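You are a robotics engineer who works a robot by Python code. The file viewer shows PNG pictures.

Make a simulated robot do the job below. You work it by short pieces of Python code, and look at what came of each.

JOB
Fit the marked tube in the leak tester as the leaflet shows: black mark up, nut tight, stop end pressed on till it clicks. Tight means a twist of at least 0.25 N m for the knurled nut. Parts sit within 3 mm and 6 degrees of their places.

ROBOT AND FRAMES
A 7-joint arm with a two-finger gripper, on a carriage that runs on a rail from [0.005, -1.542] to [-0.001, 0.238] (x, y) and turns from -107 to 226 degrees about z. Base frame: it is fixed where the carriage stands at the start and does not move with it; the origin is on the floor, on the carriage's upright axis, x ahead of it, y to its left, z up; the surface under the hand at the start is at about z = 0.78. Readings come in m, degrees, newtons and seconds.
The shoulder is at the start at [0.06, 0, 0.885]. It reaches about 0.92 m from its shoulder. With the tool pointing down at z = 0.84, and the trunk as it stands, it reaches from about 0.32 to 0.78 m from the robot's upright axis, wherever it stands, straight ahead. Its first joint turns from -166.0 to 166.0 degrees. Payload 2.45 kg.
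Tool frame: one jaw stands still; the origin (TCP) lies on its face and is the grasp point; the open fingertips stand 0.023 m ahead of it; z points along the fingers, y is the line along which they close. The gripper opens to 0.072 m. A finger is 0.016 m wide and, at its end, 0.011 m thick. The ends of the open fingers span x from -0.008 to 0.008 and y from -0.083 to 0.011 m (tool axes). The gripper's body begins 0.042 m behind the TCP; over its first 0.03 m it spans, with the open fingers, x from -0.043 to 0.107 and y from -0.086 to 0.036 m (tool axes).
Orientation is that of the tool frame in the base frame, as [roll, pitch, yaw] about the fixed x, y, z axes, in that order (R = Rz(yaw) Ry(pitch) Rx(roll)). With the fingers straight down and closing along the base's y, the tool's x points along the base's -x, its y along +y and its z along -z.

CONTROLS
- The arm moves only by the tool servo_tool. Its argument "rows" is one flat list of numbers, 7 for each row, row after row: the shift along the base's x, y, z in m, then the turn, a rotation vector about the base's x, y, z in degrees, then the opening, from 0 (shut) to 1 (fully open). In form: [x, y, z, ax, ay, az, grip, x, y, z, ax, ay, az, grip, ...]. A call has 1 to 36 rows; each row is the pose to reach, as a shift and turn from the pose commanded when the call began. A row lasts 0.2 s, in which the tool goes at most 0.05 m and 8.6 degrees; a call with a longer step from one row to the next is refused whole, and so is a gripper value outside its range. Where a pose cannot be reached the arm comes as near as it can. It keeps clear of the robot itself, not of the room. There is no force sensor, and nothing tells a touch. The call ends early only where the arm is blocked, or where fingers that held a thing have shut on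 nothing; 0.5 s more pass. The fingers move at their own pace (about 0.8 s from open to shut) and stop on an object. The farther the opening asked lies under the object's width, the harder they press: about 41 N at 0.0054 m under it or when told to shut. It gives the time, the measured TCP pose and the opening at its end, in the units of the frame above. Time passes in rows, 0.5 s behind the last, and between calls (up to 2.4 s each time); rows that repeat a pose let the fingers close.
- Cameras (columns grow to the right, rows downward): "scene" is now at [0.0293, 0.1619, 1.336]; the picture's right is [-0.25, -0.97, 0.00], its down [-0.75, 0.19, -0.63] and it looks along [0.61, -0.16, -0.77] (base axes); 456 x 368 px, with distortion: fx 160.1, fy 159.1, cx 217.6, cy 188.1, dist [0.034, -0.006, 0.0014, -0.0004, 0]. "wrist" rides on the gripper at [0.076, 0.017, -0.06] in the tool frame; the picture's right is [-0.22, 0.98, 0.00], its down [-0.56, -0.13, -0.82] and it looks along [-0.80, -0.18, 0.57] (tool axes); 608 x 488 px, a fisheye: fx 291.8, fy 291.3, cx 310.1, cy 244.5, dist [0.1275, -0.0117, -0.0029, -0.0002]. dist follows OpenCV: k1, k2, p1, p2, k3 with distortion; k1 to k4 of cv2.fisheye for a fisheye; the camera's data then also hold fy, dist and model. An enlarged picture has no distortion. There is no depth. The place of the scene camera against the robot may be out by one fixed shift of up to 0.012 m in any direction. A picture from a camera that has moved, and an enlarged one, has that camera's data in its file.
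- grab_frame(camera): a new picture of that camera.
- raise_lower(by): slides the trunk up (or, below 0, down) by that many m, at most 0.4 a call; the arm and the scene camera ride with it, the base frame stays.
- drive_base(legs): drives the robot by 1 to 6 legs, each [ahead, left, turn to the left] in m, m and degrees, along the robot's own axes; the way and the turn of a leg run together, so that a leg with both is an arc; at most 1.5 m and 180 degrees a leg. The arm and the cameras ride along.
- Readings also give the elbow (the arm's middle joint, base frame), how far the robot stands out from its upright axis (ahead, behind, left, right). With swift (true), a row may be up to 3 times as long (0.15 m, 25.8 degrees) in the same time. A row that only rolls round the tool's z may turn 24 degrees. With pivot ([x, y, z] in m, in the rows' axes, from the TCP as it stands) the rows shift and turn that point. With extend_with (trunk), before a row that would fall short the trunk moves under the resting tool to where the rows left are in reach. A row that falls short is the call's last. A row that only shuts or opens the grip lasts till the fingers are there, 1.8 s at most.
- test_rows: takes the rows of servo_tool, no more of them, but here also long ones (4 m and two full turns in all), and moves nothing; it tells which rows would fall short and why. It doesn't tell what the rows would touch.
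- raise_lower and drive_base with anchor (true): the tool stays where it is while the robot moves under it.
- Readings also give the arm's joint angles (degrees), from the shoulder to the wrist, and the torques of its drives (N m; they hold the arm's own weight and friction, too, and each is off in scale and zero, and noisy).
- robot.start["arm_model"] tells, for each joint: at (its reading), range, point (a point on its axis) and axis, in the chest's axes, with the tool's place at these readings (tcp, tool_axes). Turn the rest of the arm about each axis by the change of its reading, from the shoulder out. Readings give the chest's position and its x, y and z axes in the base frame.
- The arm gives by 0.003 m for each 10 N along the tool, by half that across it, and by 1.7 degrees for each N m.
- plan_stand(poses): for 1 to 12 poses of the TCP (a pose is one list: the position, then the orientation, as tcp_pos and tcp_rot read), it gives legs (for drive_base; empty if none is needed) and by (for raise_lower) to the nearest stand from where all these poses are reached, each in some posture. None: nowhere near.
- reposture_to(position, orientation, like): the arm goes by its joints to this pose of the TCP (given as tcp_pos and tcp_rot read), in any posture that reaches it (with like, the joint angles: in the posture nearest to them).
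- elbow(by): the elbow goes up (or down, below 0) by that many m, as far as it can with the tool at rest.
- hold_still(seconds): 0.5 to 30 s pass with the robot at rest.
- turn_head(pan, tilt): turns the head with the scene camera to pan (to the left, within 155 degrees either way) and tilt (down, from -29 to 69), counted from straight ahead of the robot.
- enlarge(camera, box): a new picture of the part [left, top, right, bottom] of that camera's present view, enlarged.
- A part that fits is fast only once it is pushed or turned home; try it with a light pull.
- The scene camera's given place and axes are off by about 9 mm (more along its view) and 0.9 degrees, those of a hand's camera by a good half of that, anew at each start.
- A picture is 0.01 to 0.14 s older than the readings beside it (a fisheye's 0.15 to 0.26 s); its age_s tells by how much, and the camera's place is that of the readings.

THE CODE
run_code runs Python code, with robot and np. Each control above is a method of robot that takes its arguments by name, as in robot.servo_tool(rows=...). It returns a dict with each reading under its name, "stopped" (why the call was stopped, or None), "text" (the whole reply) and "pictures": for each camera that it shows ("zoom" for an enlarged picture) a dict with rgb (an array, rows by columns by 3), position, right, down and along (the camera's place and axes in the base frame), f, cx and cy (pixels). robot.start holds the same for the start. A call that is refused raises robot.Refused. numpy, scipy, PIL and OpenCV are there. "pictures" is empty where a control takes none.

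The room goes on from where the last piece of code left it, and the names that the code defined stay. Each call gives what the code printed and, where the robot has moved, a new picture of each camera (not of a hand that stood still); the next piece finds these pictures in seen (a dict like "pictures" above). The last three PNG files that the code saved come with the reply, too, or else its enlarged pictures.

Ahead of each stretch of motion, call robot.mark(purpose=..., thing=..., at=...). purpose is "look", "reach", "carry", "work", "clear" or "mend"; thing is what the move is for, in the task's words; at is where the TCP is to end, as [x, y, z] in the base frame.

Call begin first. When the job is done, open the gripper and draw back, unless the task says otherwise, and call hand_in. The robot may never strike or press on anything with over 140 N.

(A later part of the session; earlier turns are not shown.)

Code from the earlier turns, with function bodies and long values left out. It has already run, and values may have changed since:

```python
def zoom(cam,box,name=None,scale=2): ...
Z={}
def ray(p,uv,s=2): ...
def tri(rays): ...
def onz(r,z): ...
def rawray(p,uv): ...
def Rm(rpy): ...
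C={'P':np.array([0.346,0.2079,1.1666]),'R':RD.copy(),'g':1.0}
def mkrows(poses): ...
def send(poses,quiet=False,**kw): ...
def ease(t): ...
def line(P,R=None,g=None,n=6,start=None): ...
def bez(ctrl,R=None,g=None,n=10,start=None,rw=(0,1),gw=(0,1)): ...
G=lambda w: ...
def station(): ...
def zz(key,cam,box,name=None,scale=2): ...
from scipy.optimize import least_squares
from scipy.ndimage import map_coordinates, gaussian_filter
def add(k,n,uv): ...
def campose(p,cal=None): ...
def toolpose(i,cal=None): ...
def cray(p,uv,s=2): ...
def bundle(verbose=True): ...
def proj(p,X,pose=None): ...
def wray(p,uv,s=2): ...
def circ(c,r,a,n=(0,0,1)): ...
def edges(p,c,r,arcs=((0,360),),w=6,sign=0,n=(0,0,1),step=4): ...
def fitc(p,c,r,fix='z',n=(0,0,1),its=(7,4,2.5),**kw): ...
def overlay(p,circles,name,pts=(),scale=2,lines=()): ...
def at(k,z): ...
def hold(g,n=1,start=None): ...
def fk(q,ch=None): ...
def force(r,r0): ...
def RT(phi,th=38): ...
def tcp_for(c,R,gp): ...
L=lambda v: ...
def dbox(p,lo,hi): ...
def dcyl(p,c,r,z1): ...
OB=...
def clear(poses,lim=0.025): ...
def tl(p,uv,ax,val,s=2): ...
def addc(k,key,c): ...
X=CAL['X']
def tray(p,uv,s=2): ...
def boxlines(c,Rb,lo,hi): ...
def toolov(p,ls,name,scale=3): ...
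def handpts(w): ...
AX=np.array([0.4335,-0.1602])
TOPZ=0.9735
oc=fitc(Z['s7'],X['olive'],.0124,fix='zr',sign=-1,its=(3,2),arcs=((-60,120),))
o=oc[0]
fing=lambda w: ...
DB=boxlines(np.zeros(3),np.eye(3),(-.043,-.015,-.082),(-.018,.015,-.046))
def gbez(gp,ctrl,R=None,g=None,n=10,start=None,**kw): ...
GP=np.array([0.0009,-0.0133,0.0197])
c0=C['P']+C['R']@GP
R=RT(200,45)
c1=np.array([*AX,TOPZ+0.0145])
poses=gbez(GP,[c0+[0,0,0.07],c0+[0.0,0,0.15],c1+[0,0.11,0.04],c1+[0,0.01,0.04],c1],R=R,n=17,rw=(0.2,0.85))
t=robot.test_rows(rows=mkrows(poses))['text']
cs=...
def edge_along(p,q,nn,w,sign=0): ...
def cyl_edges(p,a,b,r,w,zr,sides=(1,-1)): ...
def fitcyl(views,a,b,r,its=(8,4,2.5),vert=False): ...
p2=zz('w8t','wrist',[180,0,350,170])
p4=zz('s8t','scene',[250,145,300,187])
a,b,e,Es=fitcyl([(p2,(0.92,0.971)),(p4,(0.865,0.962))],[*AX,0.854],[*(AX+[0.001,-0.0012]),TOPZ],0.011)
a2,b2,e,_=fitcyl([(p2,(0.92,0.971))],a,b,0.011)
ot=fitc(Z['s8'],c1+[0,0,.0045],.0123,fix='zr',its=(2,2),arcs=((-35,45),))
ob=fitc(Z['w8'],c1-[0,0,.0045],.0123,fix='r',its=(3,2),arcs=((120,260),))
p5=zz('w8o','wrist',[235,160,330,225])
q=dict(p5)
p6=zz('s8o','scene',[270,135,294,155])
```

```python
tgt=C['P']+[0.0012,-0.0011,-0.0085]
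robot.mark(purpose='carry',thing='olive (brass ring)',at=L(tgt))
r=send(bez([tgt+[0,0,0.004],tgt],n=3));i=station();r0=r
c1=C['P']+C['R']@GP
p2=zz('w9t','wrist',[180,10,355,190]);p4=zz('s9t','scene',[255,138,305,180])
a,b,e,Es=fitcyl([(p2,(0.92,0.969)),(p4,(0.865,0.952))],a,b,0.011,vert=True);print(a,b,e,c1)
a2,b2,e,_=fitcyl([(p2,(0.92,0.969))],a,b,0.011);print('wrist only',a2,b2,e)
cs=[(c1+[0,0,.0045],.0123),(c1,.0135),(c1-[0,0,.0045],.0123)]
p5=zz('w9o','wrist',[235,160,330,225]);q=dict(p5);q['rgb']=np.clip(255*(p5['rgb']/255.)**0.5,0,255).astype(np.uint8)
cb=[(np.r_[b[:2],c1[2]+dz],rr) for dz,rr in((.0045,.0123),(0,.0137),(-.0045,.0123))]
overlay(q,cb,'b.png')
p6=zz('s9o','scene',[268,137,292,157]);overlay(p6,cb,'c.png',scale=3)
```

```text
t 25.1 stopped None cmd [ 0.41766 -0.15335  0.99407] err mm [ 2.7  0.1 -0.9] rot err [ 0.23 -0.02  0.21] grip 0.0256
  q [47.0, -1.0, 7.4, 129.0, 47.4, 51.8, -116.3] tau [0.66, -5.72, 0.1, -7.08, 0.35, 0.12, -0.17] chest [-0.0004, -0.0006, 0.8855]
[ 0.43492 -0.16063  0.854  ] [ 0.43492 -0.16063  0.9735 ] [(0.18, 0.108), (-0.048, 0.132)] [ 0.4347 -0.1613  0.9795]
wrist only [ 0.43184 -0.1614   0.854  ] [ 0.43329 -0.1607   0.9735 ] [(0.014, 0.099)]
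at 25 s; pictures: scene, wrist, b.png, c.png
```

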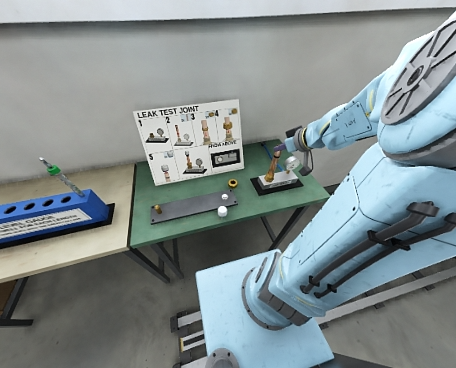

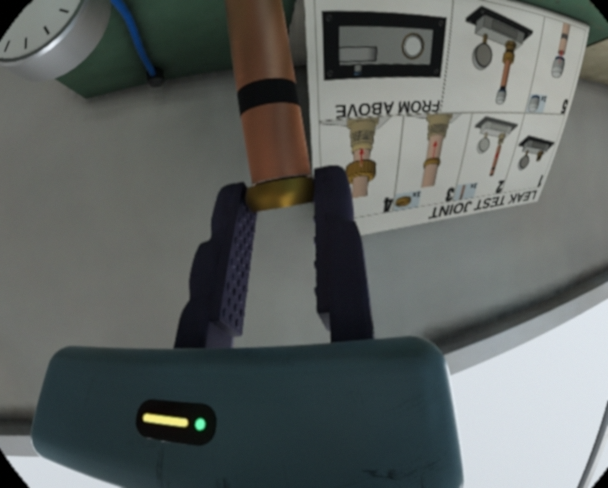

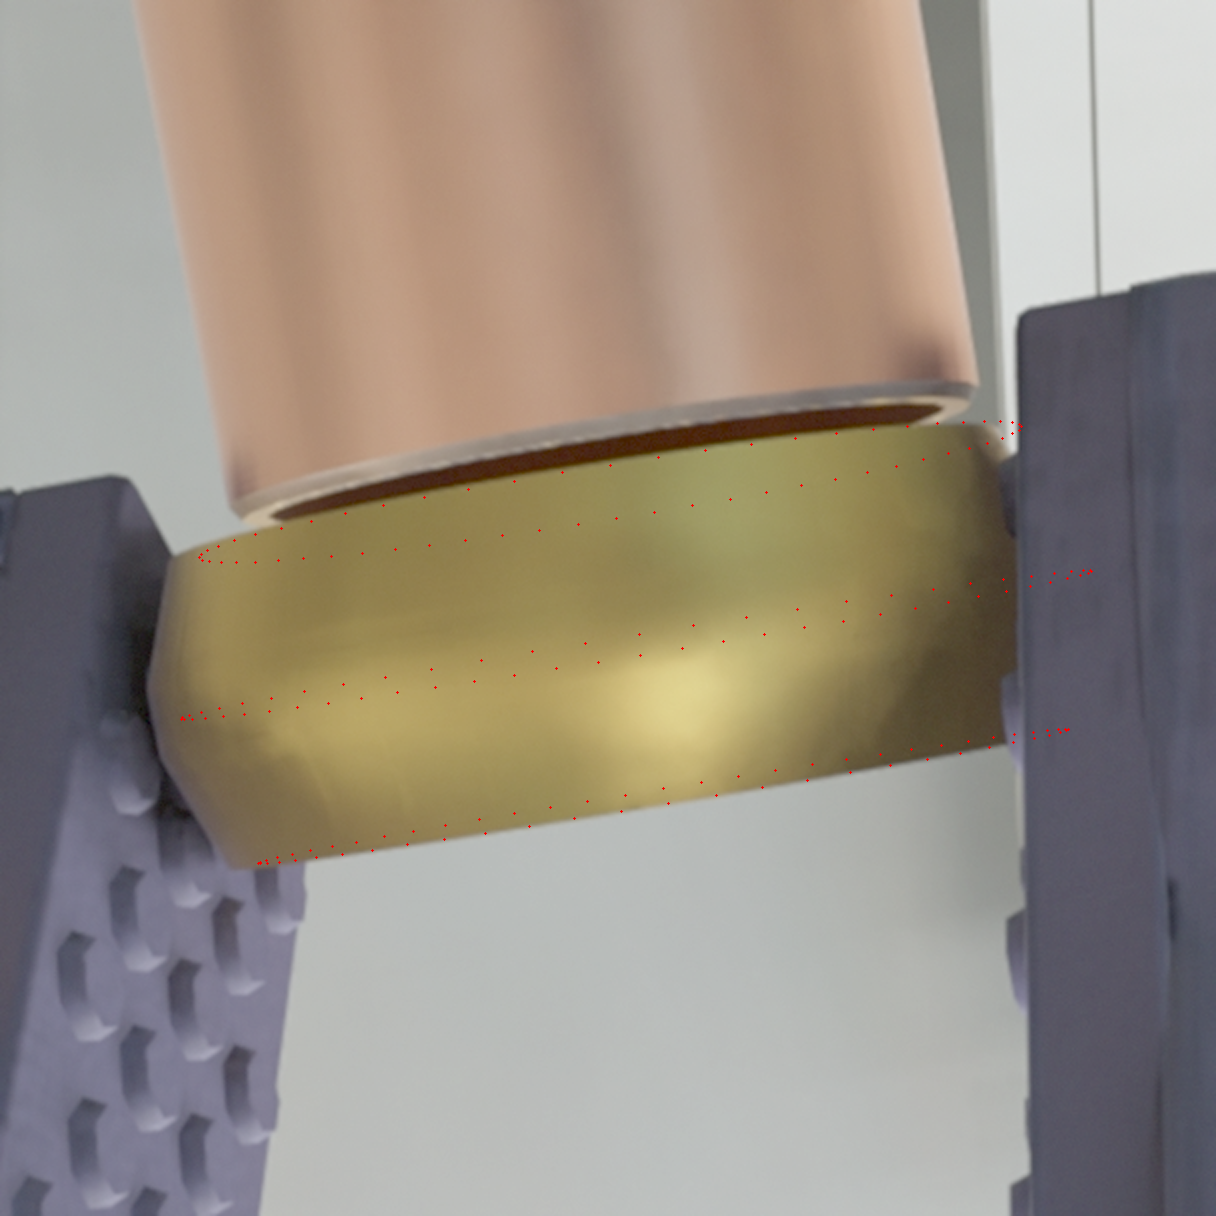

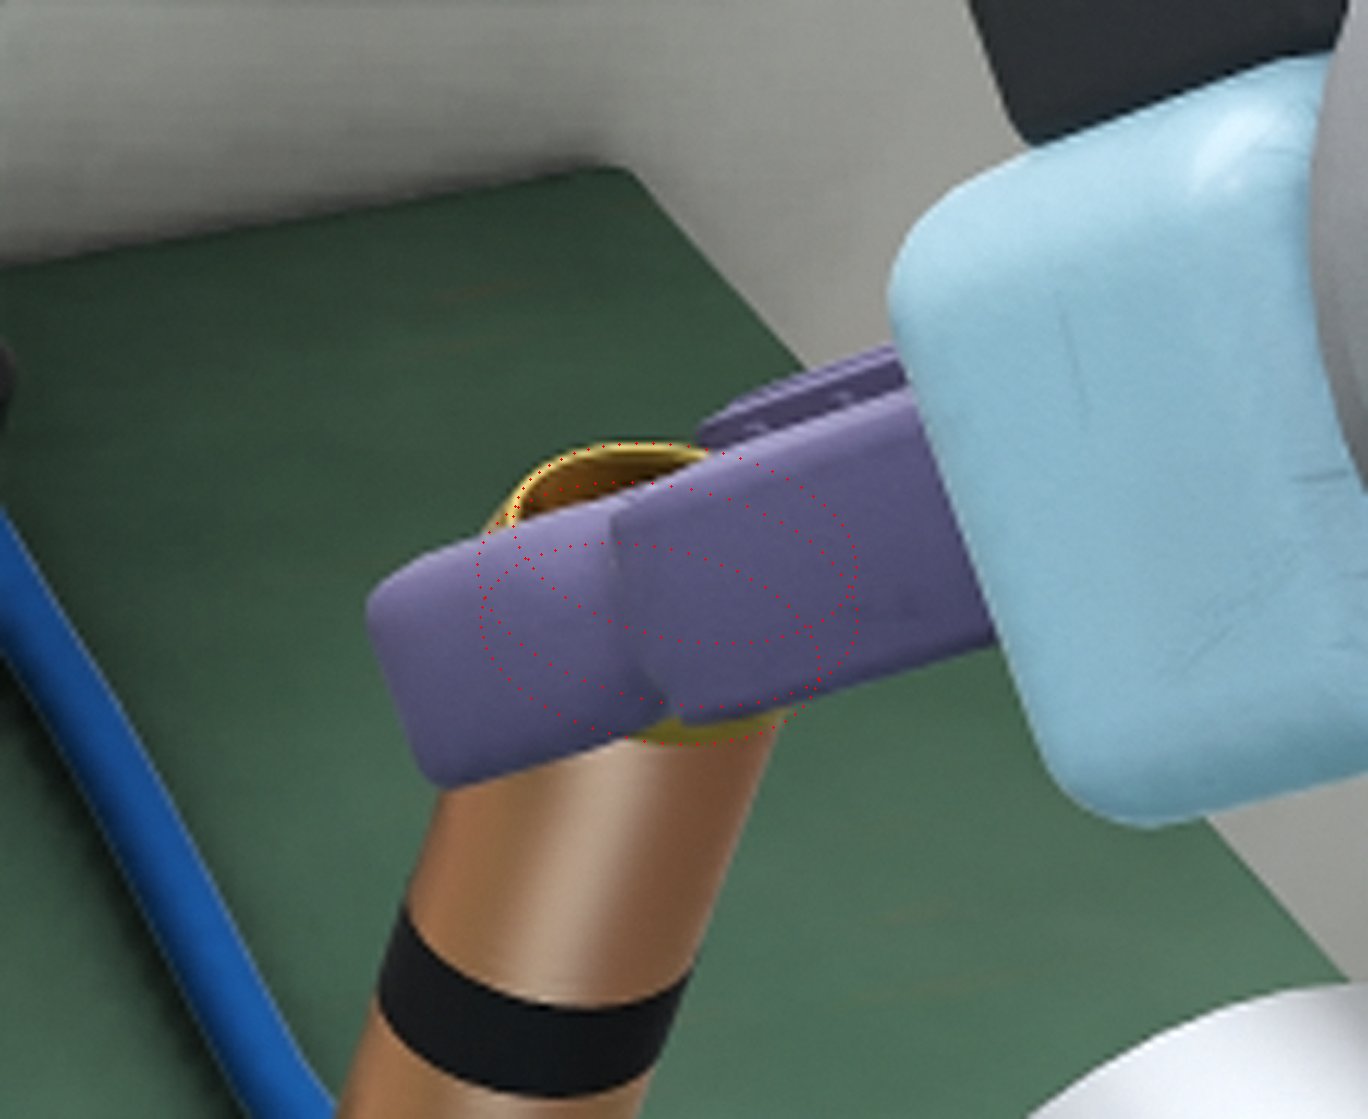

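```python
def gam(p,g=0.5):
    q=dict(p);q['rgb']=np.clip(255*(p['rgb']/255.)**g,0,255).astype(np.uint8);return q
p2=zz('w9t','wrist',[180,10,355,190]);p4=zz('s9t','scene',[255,138,305,180])
a,b,e,Es=fitcyl([(p2,(0.95,0.971)),(p4,(0.90,0.952))],a,b,0.011,vert=True);print(a,b,e,c1)
a2,b2,e,_=fitcyl([(p2,(0.95,0.971))],a,b,0.01095,vert=True);print('wrist only',a2,b2,e)
a2,b2,e,_=fitcyl([(Z['w8t'],(0.95,0.971))],a,b,0.01095,vert=True);print('wrist only 8',a2,b2,e)
R,P=toolpose(2);a2,b2,e,_=fitcyl([(Z['w2_lo'],(0.88,0.94))],[0.4024,0.3037,0.877],[0.4024,0.3037,0.95],0.01095,vert=True);print('check',a2-P,e)
p6=zz('s9o','scene',[268,137,292,157]);overlay(p6,cb,'c.png',scale=3,lines=[])
```

```text
[ 0.43489 -0.16053  0.854  ] [ 0.43489 -0.16053  0.9735 ] [(0.174, 0.04), (-0.082, 0.166)] [ 0.4347 -0.1613  0.9795]
wrist only [ 0.43265 -0.16081  0.854  ] [ 0.43265 -0.16081  0.9735 ] [(0.002, 0.017)]
wrist only 8 [ 0.43368 -0.16157  0.854  ] [ 0.43368 -0.16157  0.9735 ] [(0.0, 0.02)]
check [ 0.00028 -0.01114 -0.12168] [(-0.0, 0.035)]
at 25 s; pictures: c.png
```

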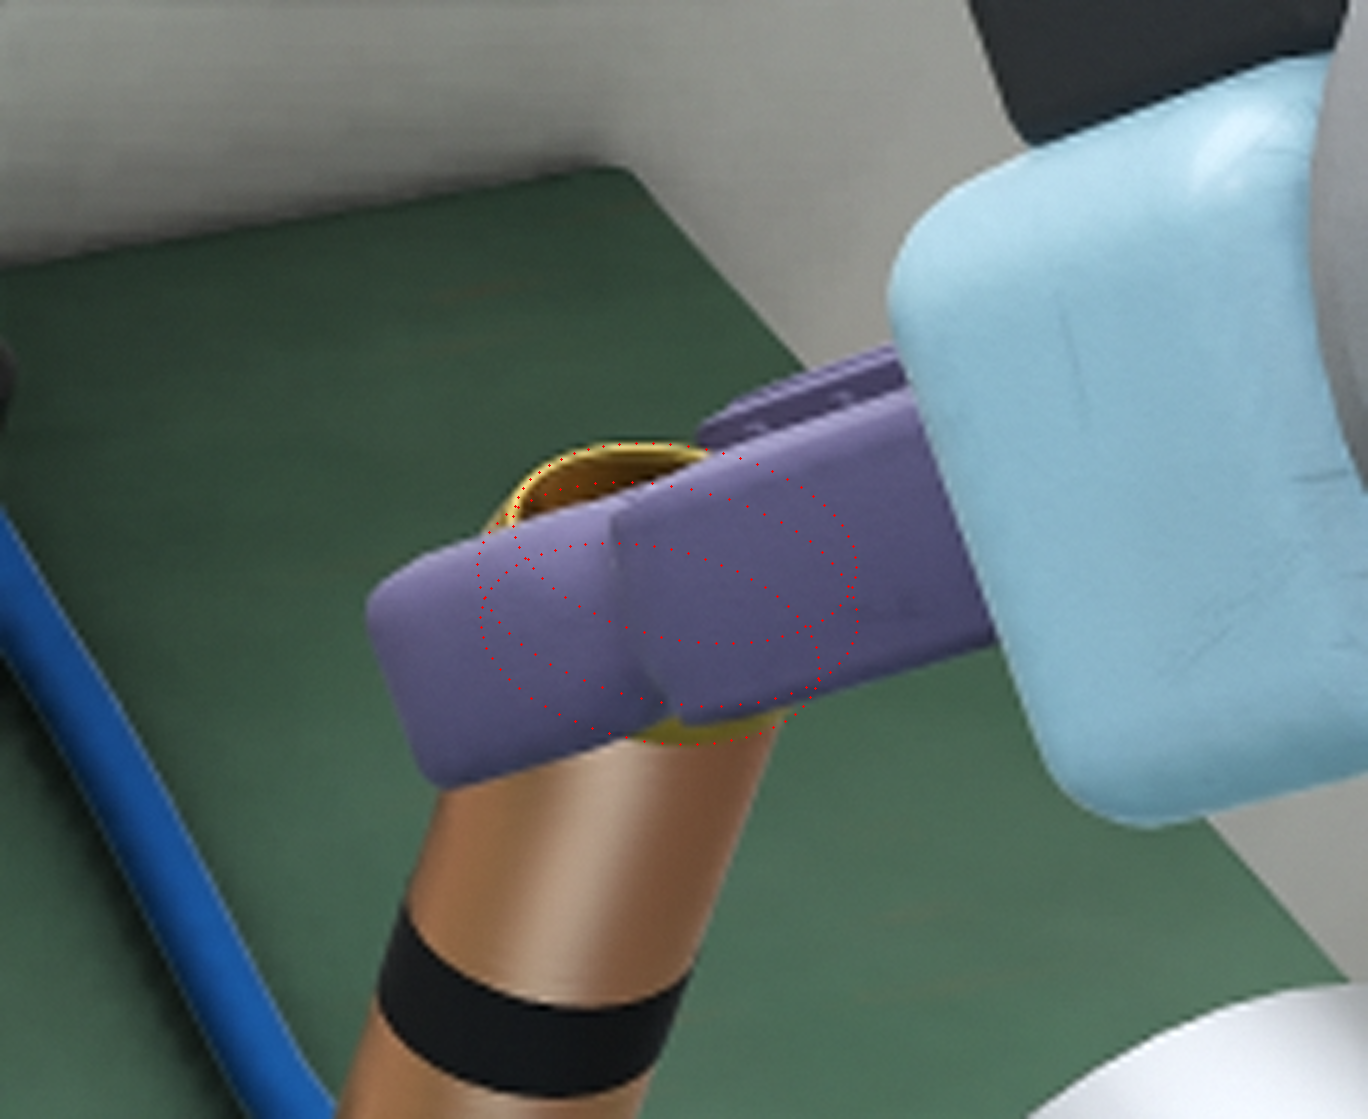

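```python
tgt=C['P']+[-0.0007,0.0006,-0.0022]
robot.mark(purpose='carry',thing='olive (brass ring)',at=L(tgt))
r=send([(tgt+[0,0,0.0016],C['R'],C['g']),(tgt,C['R'],C['g'])]);i=station();print(force(r,r0))
c1=C['P']+C['R']@GP
p2=zz('w10t','wrist',[180,10,355,190])
a2,b2,e,_=fitcyl([(p2,(0.95,0.969))],a,b,0.01095,vert=True);print('wrist only',a2,c1,e)
p5=zz('w10o','wrist',[235,160,330,225])
cb=[(np.r_[b[:2],c1[2]+dz],rr) for dz,rr in((.0045,.0123),(0,.0137),(-.0045,.0123))]
overlay(gam(p5),[],'b.png')
p6=zz('s10o','scene',[268,137,292,157]);overlay(p6,cb,'c.png',scale=3)
```

```text
t 26.0 stopped None cmd [ 0.41696 -0.15275  0.99187] err mm [ 1.7 -0.6 -1. ] rot err [ 0.23 -0.02  0.21] grip 0.0256
  q [47.1, -0.9, 7.3, 129.4, 47.8, 51.8, -117.0] tau [0.43, -5.71, 0.21, -7.02, 0.46, 0.05, -0.21] chest [-0.0004, -0.0006, 0.8855]
[ 1.3 -0.2 -0.5]
wrist only [ 0.4333  -0.16034  0.854  ] [ 0.434  -0.1607  0.9773] [(-0.0, 0.038)]
at 26 s; pictures: scene, wrist, b.png, c.png
```

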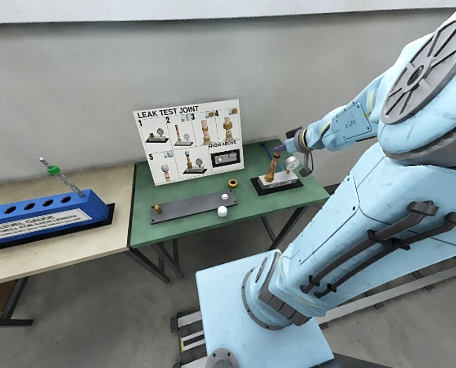

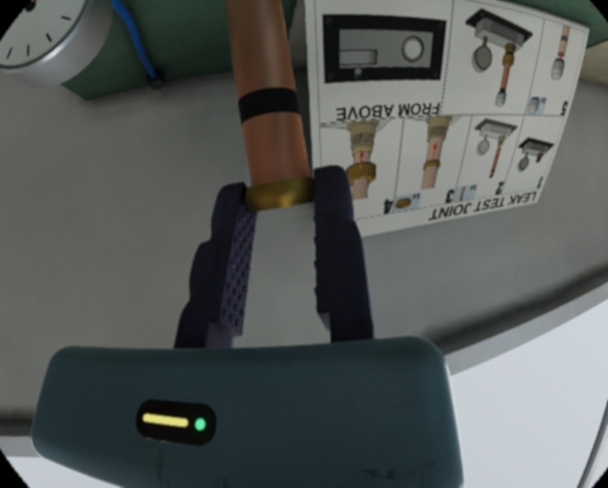

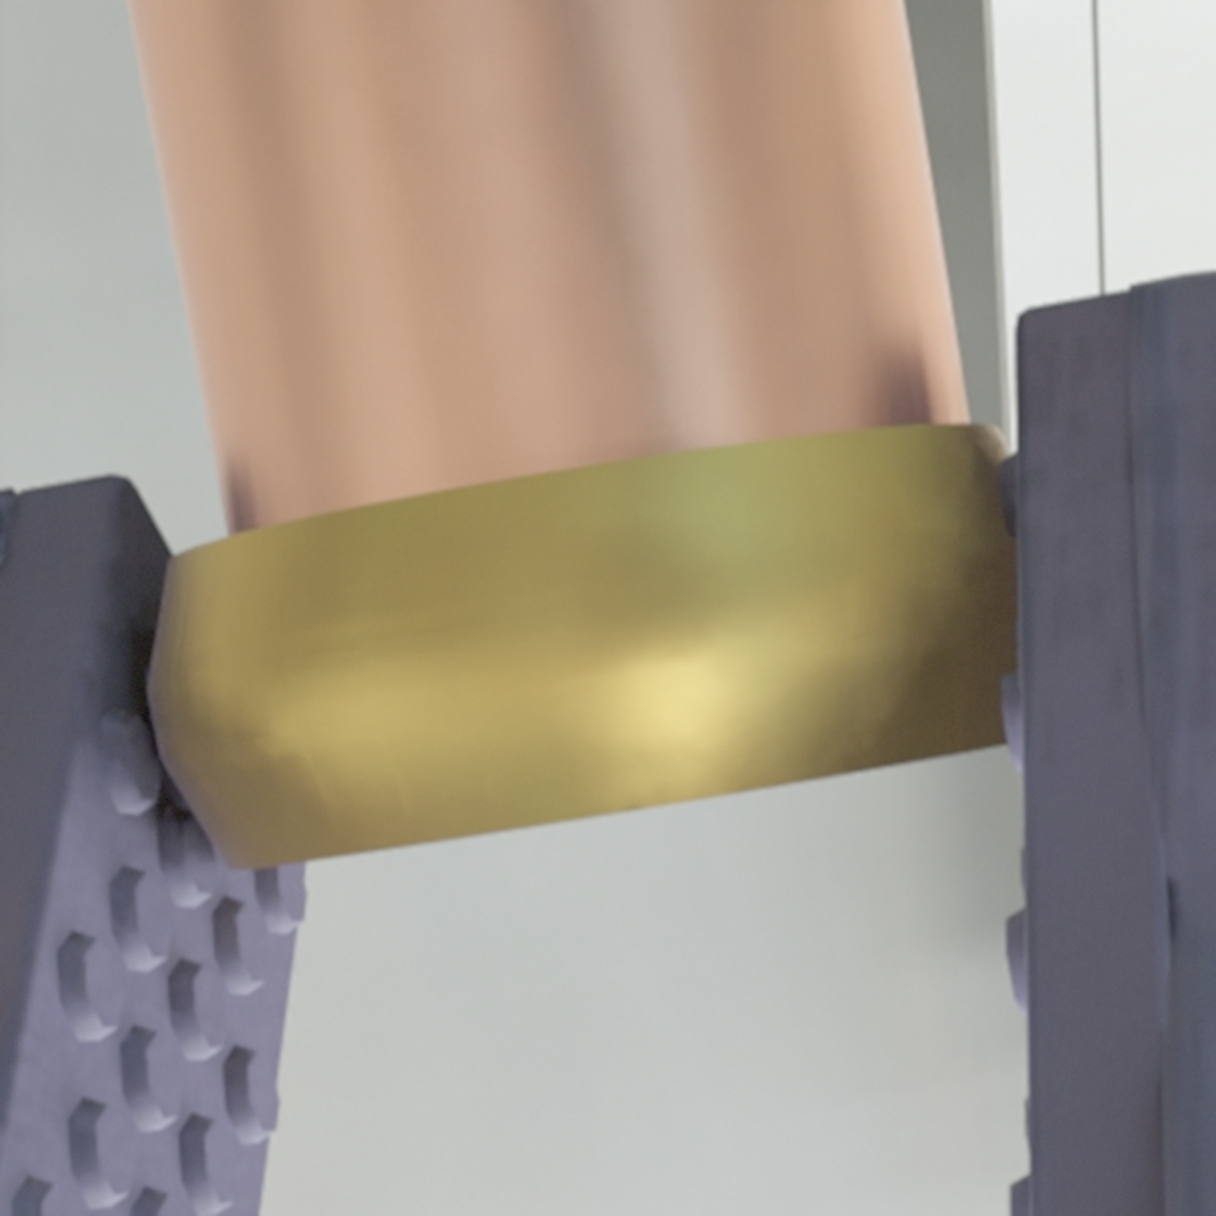

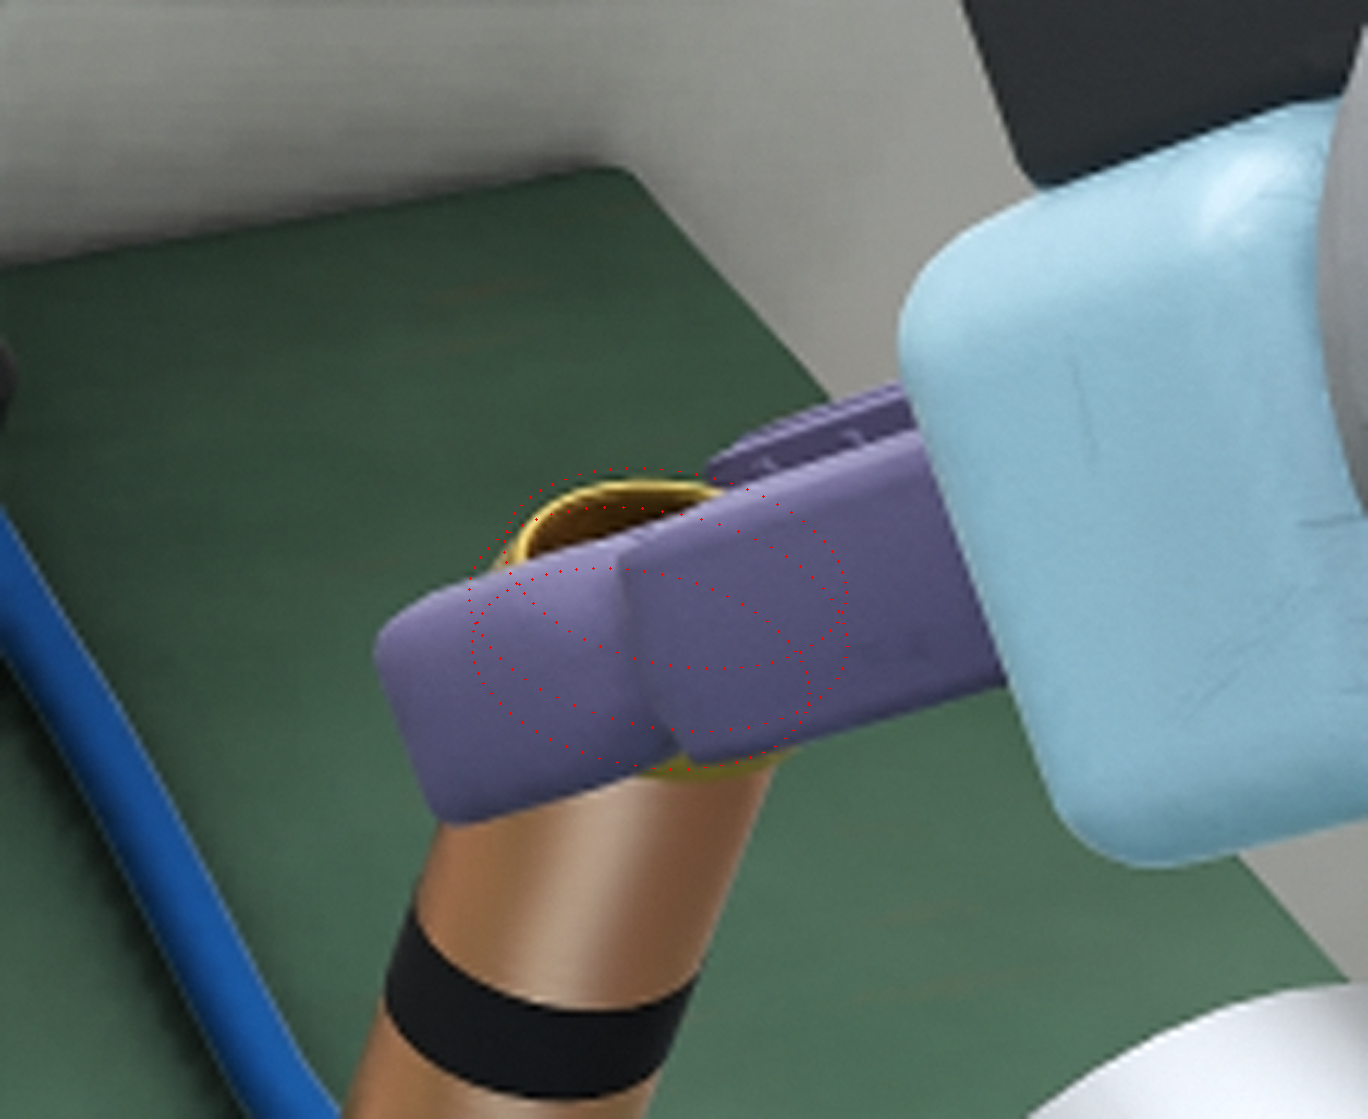

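```python
tgt=C['P']+[0.0003,0.0005,-0.078]
robot.mark(purpose='carry',thing='olive (brass ring)',at=L(tgt))
r=send(line(C['P']+[0.0003,0.0004,-0.004],n=2));F=force(r,r0);print(F)
if F[2]>-3.5:
    r=send(line(tgt,n=9));print(force(r,r0))
i=station()
c1=C['P']+C['R']@GP
p2=zz('w11t','wrist',[180,60,380,330],'a.png')
a2,b2,e,_=fitcyl([(p2,(c1[2]-0.03,c1[2]-0.009))],a,b,0.01095,vert=True);print('wrist only',a2,c1,e)
p6=zz('s11','scene',[255,135,315,185],'b.png',3)
```

```text
t 26.8 stopped None cmd [ 0.41726 -0.15235  0.98787] err mm [ 0.4 -0.8 -0.4] rot err [0.06 0.24 0.04] grip 0.0256
  q [47.1, -0.7, 7.2, 129.8, 48.5, 51.4, -117.8] tau [1.08, -5.59, -0.39, -7.02, 0.43, 0.04, -0.22] chest [-0.0004, -0.0006, 0.8855]
[-0.  -0.7  0.2]
t 29.0 stopped None cmd [ 0.41726 -0.15225  0.91387] err mm [ 1.   0.3 -0.1] rot err [0.2  0.07 0.21] grip 0.0256
  q [46.4, 7.1, 7.4, 137.1, 66.4, 43.8, -136.5] tau [1.33, -6.84, 0.16, -5.59, 0.34, 0.32, -0.21] chest [-0.0004, -0.0006, 0.8855]
[-3.4  1.3  2.1]
wrist only [ 0.43361 -0.16078  0.854  ] [ 0.4343 -0.1602  0.8993] [(-0.0, 0.093)]
at 29 s; pictures: scene, wrist, a.png, b.png
```

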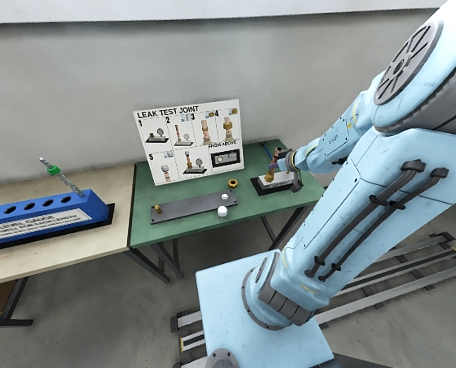

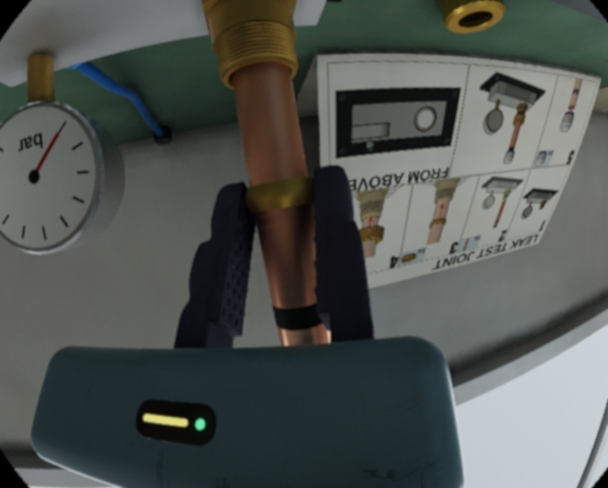

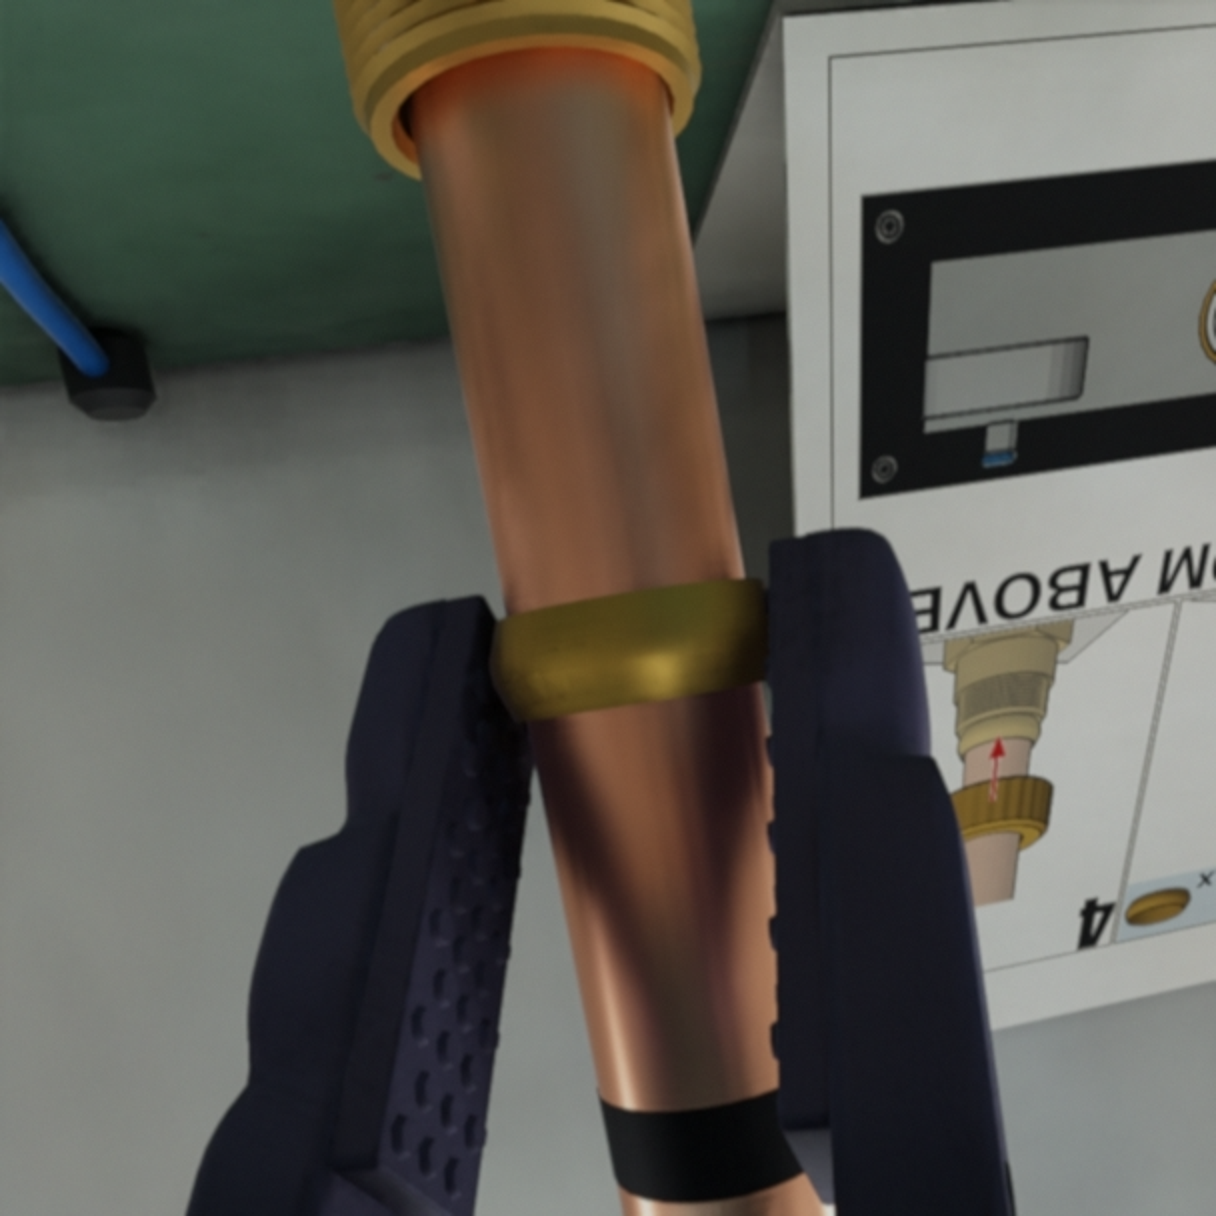

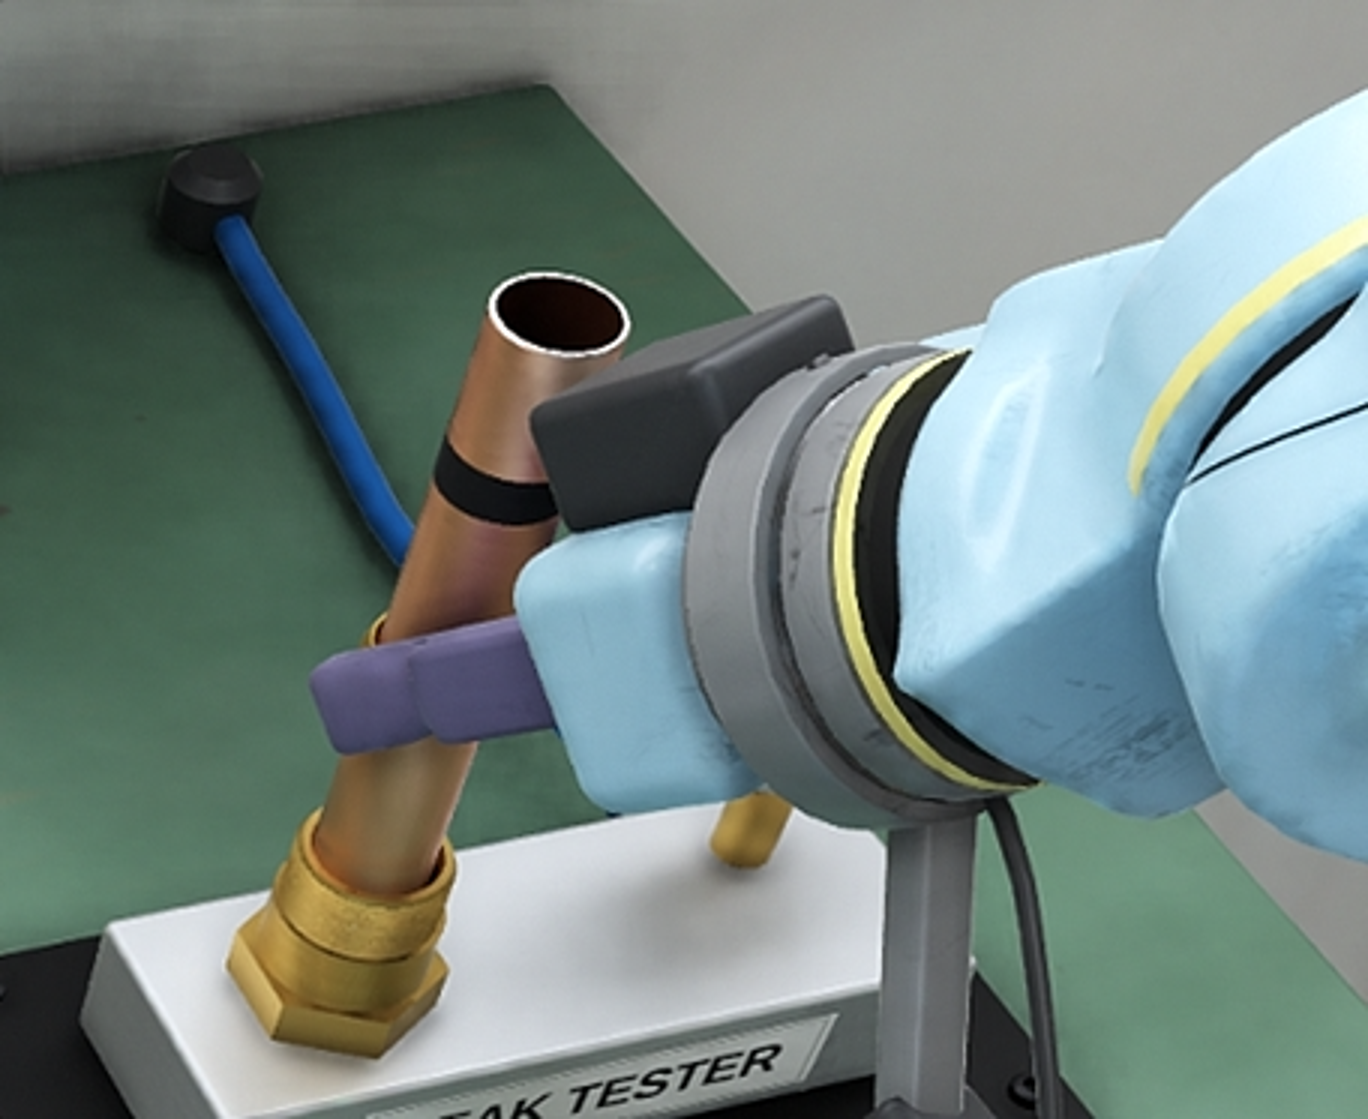

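```python
tgt=C['P']+[0,-0.0004,-0.0372]
poses=line(tgt,n=6);clear(poses)
robot.mark(purpose='carry',thing='olive (brass ring)',at=L(tgt))
r0=r;r=send(poses);print(force(r,r0))
C['w']=0
t2=tgt+C['R']@np.array([0,0.004,0])
robot.mark(purpose='clear',thing='olive (brass ring)',at=L(t2))
r=send([(tgt,C['R'],G(0.036)),(t2,C['R'],G(0.04))])
i=station()
p2=zz('w12','wrist',[190,70,370,250]);p6=zz('s12','scene',[252,140,312,190],'b.png',3)
overlay(gam(p2,0.7),[([*AX,0.854],.0138),([*AX,0.863],.0122)],'a.png')
```

```text
{('fix', 'tube'): (0.0017, 5), ('mov', 'tube'): (0.0016, 0), ('body', 'tube'): (0.0185, 0), ('box', 'tube'): (0.0044, 1), ('ring', 'tube'): (0.0209, 2), ('body', 'gauge'): (0.0134, 5)}
t 30.4 stopped None cmd [ 0.41726 -0.15265  0.87667] err mm [-0.2  1.6  1.1] rot err [ 0.07 -0.19  0.4 ] grip 0.0256
  q [49.2, 12.3, 10.8, 139.9, 77.3, 41.0, -148.8] tau [1.5, -6.27, -0.08, -3.34, 0.03, -0.15, 0.03] chest [-0.0006, -0.0005, 0.8854]
[-3.1  0.5 -3.1]
t 31.6 stopped None cmd [ 0.41589 -0.14889  0.87667] err mm [0.9 0.1 0.4] rot err [-0.1  -0.14 -0.14] grip 0.0396
  q [49.0, 11.9, 10.8, 140.7, 78.9, 40.8, -149.9] tau [0.76, -7.68, 0.62, -4.86, 0.19, 0.53, -0.13] chest [-0.0004, -0.0006, 0.8853]
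at 32 s; pictures: scene, wrist, b.png, a.png
```

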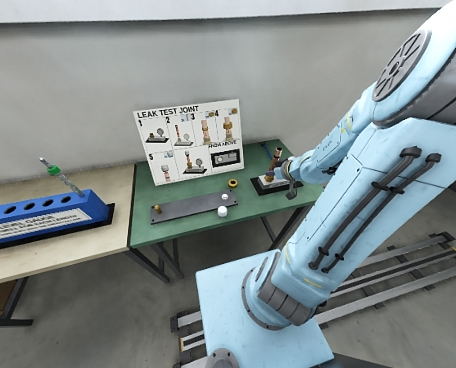

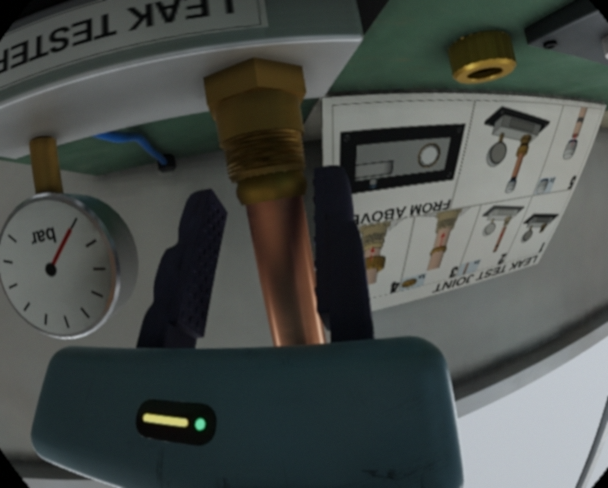

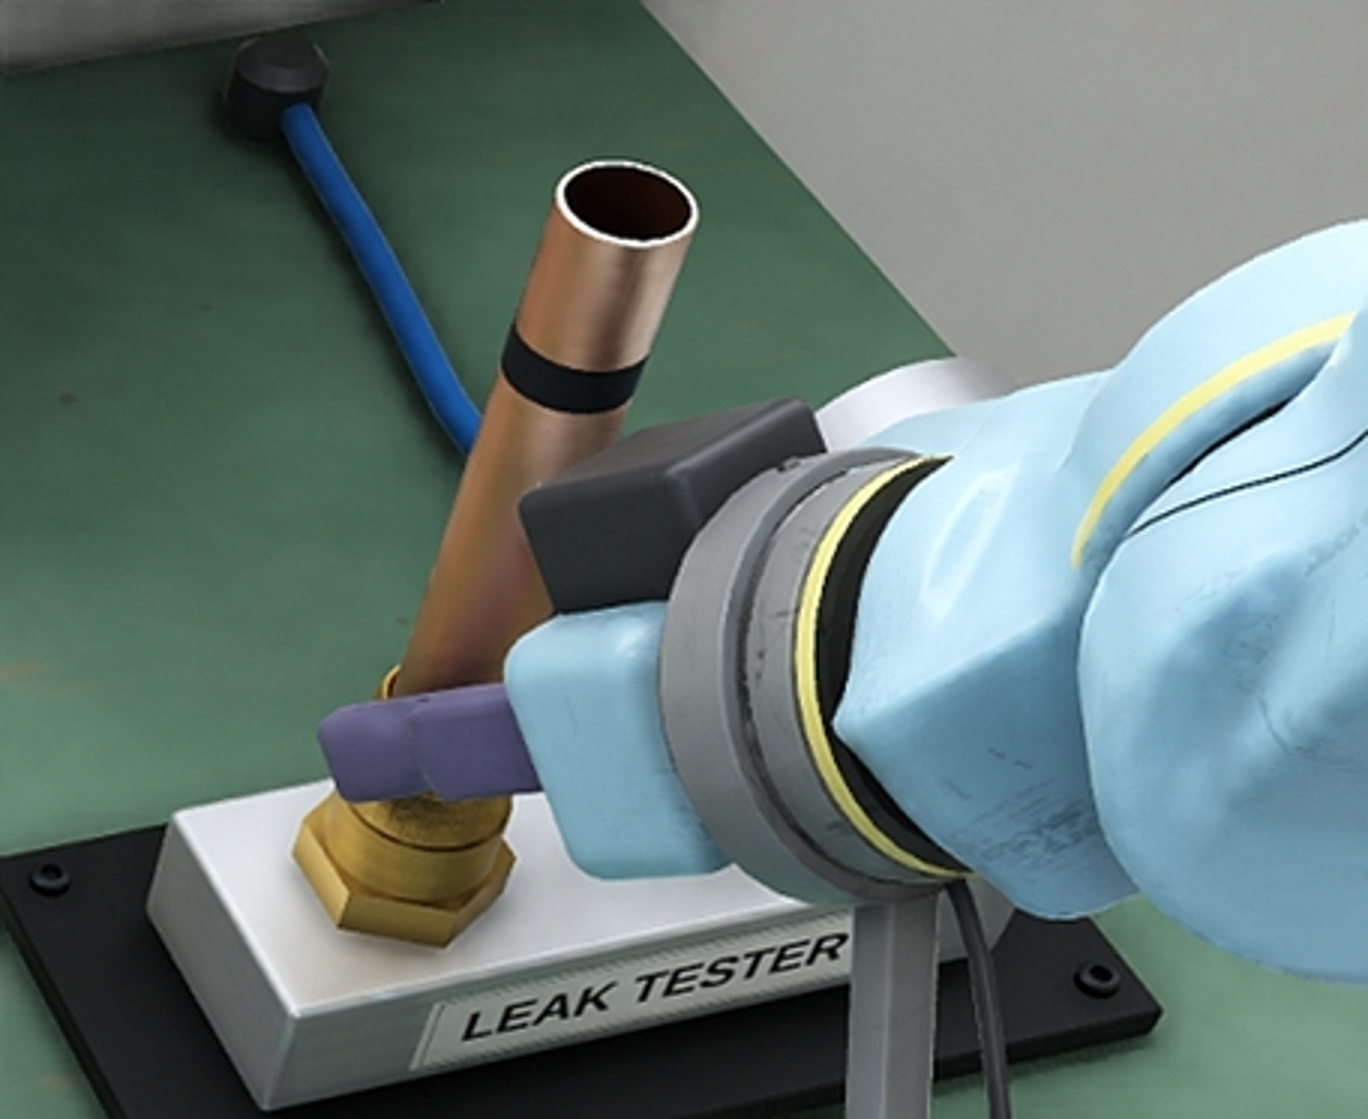

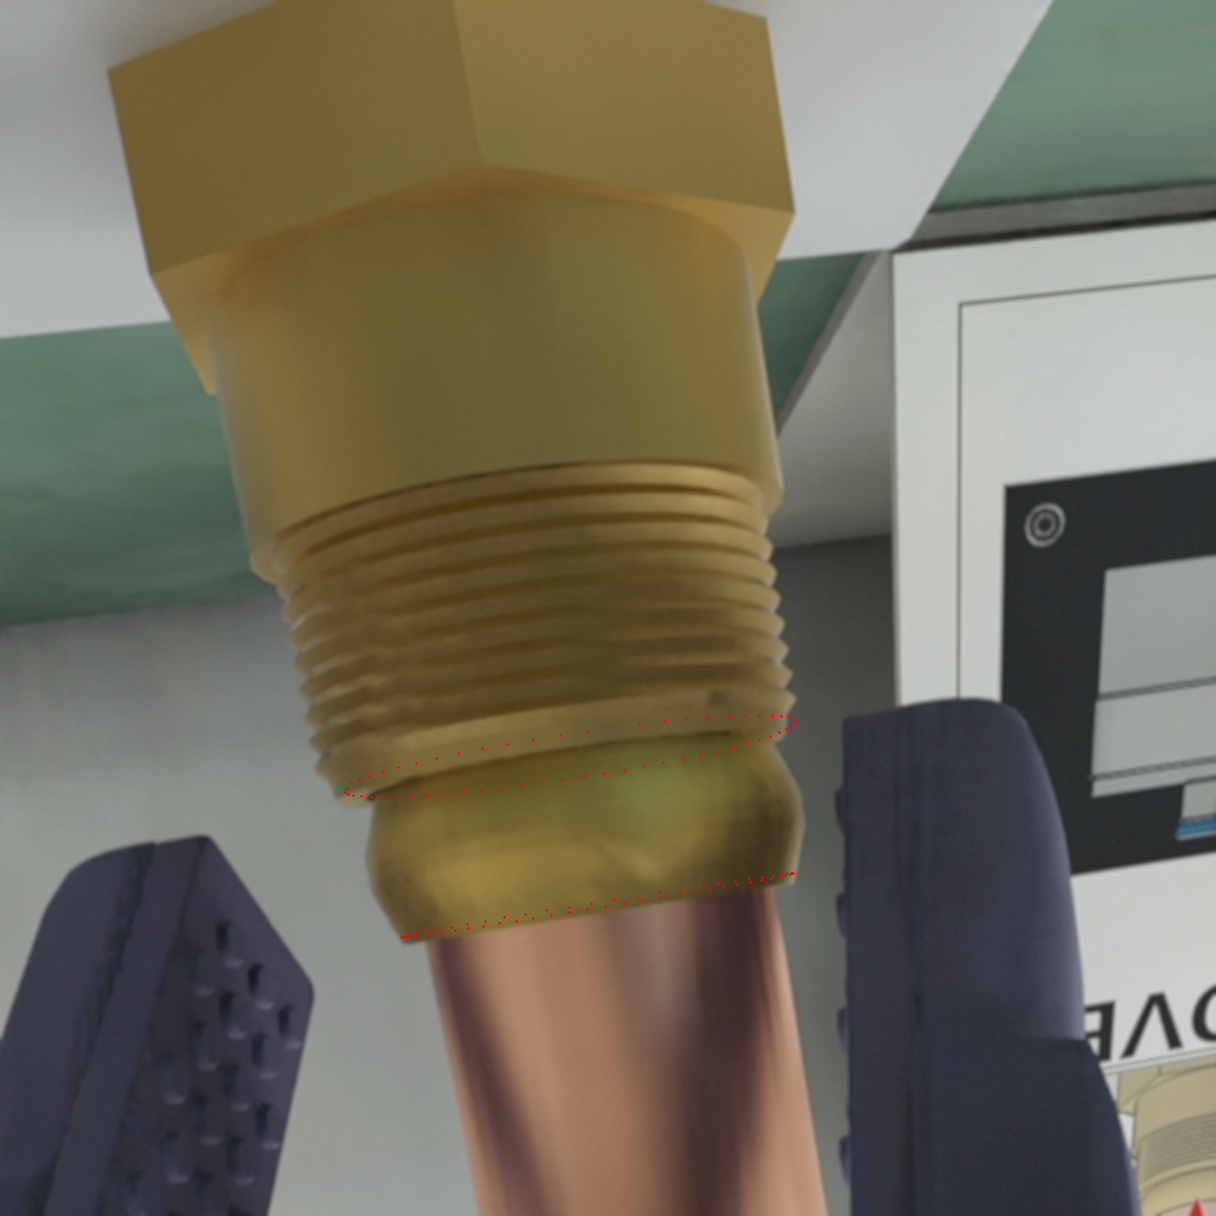

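```python
OB['plate']=lambda p:dbox(p,(.363,-0.0005,.7),(.443,.339,.7925));OB['table']=lambda p:p[:,2]-0.7805
OB['port']=lambda p:np.minimum(dcyl(p,AX,.0148,.8545),dcyl(p,AX,.020,.8275))
TH=43
NUT=np.array([0.4700,-0.0127,0.7907])
GN=np.array([0.0021,-0.0203,0.0221])
for ph in (200,205,210):
    R=RT(ph,TH);clear([(tcp_for(NUT,R,GN+[0,-0.002,0]),R,G(0.05))])
R=RT(200,TH);clear([(tcp_for([*AX,0.858],R,GN),R,G(0.04))])
R=RT(203,TH);c0=C['P']+C['R']@GN;c1=NUT+[0,0,0.03+0.10]+R@[0,0.004,0]
back=-C['R'][:,2]
poses=gbez(GN,[c0+back*0.045,c0+back*0.09+[0,0.02,0],c1+[-0.05,-0.05,0.03],c1],R=R,g=G(0.052),n=11,gw=(0.2,0.8))
clear(poses);print(robot.test_rows(rows=mkrows(poses))['text'])
print(np.round([P+Rr@GN for P,Rr,g in poses],3))
def wd(P,R,dz=0): return np.linalg.norm(P-R[:,2]*0.1816-np.array([0.06,0,0.8856+dz]))
print(np.round([wd(P,R) for P,R,g in poses],3))
for ph in (200,175,157,130,100,60): R_=RT(ph,46);print(ph,[round(wd(tcp_for([*AX,0.858],R_,(0,-.02,.019)),R_,dz),3) for dz in (0,-.1,-.15)])
print('nut',[round(wd(tcp_for(NUT,R,GN),R,dz),3) for dz in (0,-.1,-.15)])
```

```text
{('fix', 'table'): (0.0055, 0), ('fix', 'plate'): (0.0047, 0), ('fix', 'nut'): (0.0017, 0), ('mov', 'table'): (0.0055, 0), ('mov', 'nut'): (0.0073, 0), ('cam', 'table'): (0.0026, 0), ('cam', 'plate'): (0.0138, 0)}
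{('fix', 'table'): (0.0055, 0), ('fix', 'plate'): (0.0023, 0), ('fix', 'nut'): (0.0017, 0), ('mov', 'table'): (0.0055, 0), ('mov', 'nut'): (0.0073, 0), ('cam', 'table'): (0.0026, 0), ('cam', 'plate'): (0.0175, 0)}
{('fix', 'table'): (0.0055, 0), ('fix', 'plate'): (0.0008, 0), ('fix', 'nut'): (0.0017, 0), ('mov', 'table'): (0.0055, 0), ('mov', 'nut'): (0.0073, 0), ('cam', 'table'): (0.0026, 0), ('cam', 'plate'): (0.0249, 0)}
{('fix', 'tube'): (0.0093, 0), ('fix', 'port'): (0.0056, 0), ('mov', 'tube'): (0.0087, 0), ('mov', 'port'): (0.005, 0), ('body', 'tube'): (0.018, 0), ('body', 'gauge'): (0.017, 0), ('ring', 'tube'): (0.0205, 0), ('box', 'tube'): (0.0041, 0)}
{('fix', 'tube'): (0.0058, 0), ('fix', 'port'): (0.005, 0), ('mov', 'tube'): (0.0, 4), ('mov', 'gauge'): (0.0245, 0), ('mov', 'port'): (0.01, 0), ('body', 'tube'): (0.0181, 6), ('body', 'gauge'): (0.0199, 0), ('box', 'tube'): (0.0083, 0)}
every row is in reach
[[ 0.433 -0.164  0.863]
 [ 0.423 -0.166  0.874]
 [ 0.41  -0.163  0.891]
 [ 0.403 -0.145  0.91 ]
 [ 0.406 -0.119  0.923]
 [ 0.416 -0.09   0.93 ]
 [ 0.429 -0.063  0.933]
 [ 0.443 -0.04   0.931]
 [ 0.456 -0.023  0.927]
 [ 0.465 -0.013  0.923]
 [ 0.468 -0.009  0.921]]
[0.327 0.326 0.323 0.32  0.317 0.317 0.319 0.324 0.329 0.332 0.334]
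200 [np.float64(0.32), np.float64(0.367), np.float64(0.398)]
175 [np.float64(0.287), np.float64(0.339), np.float64(0.372)]
157 [np.float64(0.286), np.float64(0.337), np.float64(0.371)]
130 [np.float64(0.319), np.float64(0.366), np.float64(0.397)]
100 [np.float64(0.385), np.float64(0.425), np.float64(0.452)]
60 [np.float64(0.478), np.float64(0.511), np.float64(0.534)]
nut [np.float64(0.285), np.float64(0.32), np.float64(0.347)]
at 32 s; pictures: scene, wrist
```

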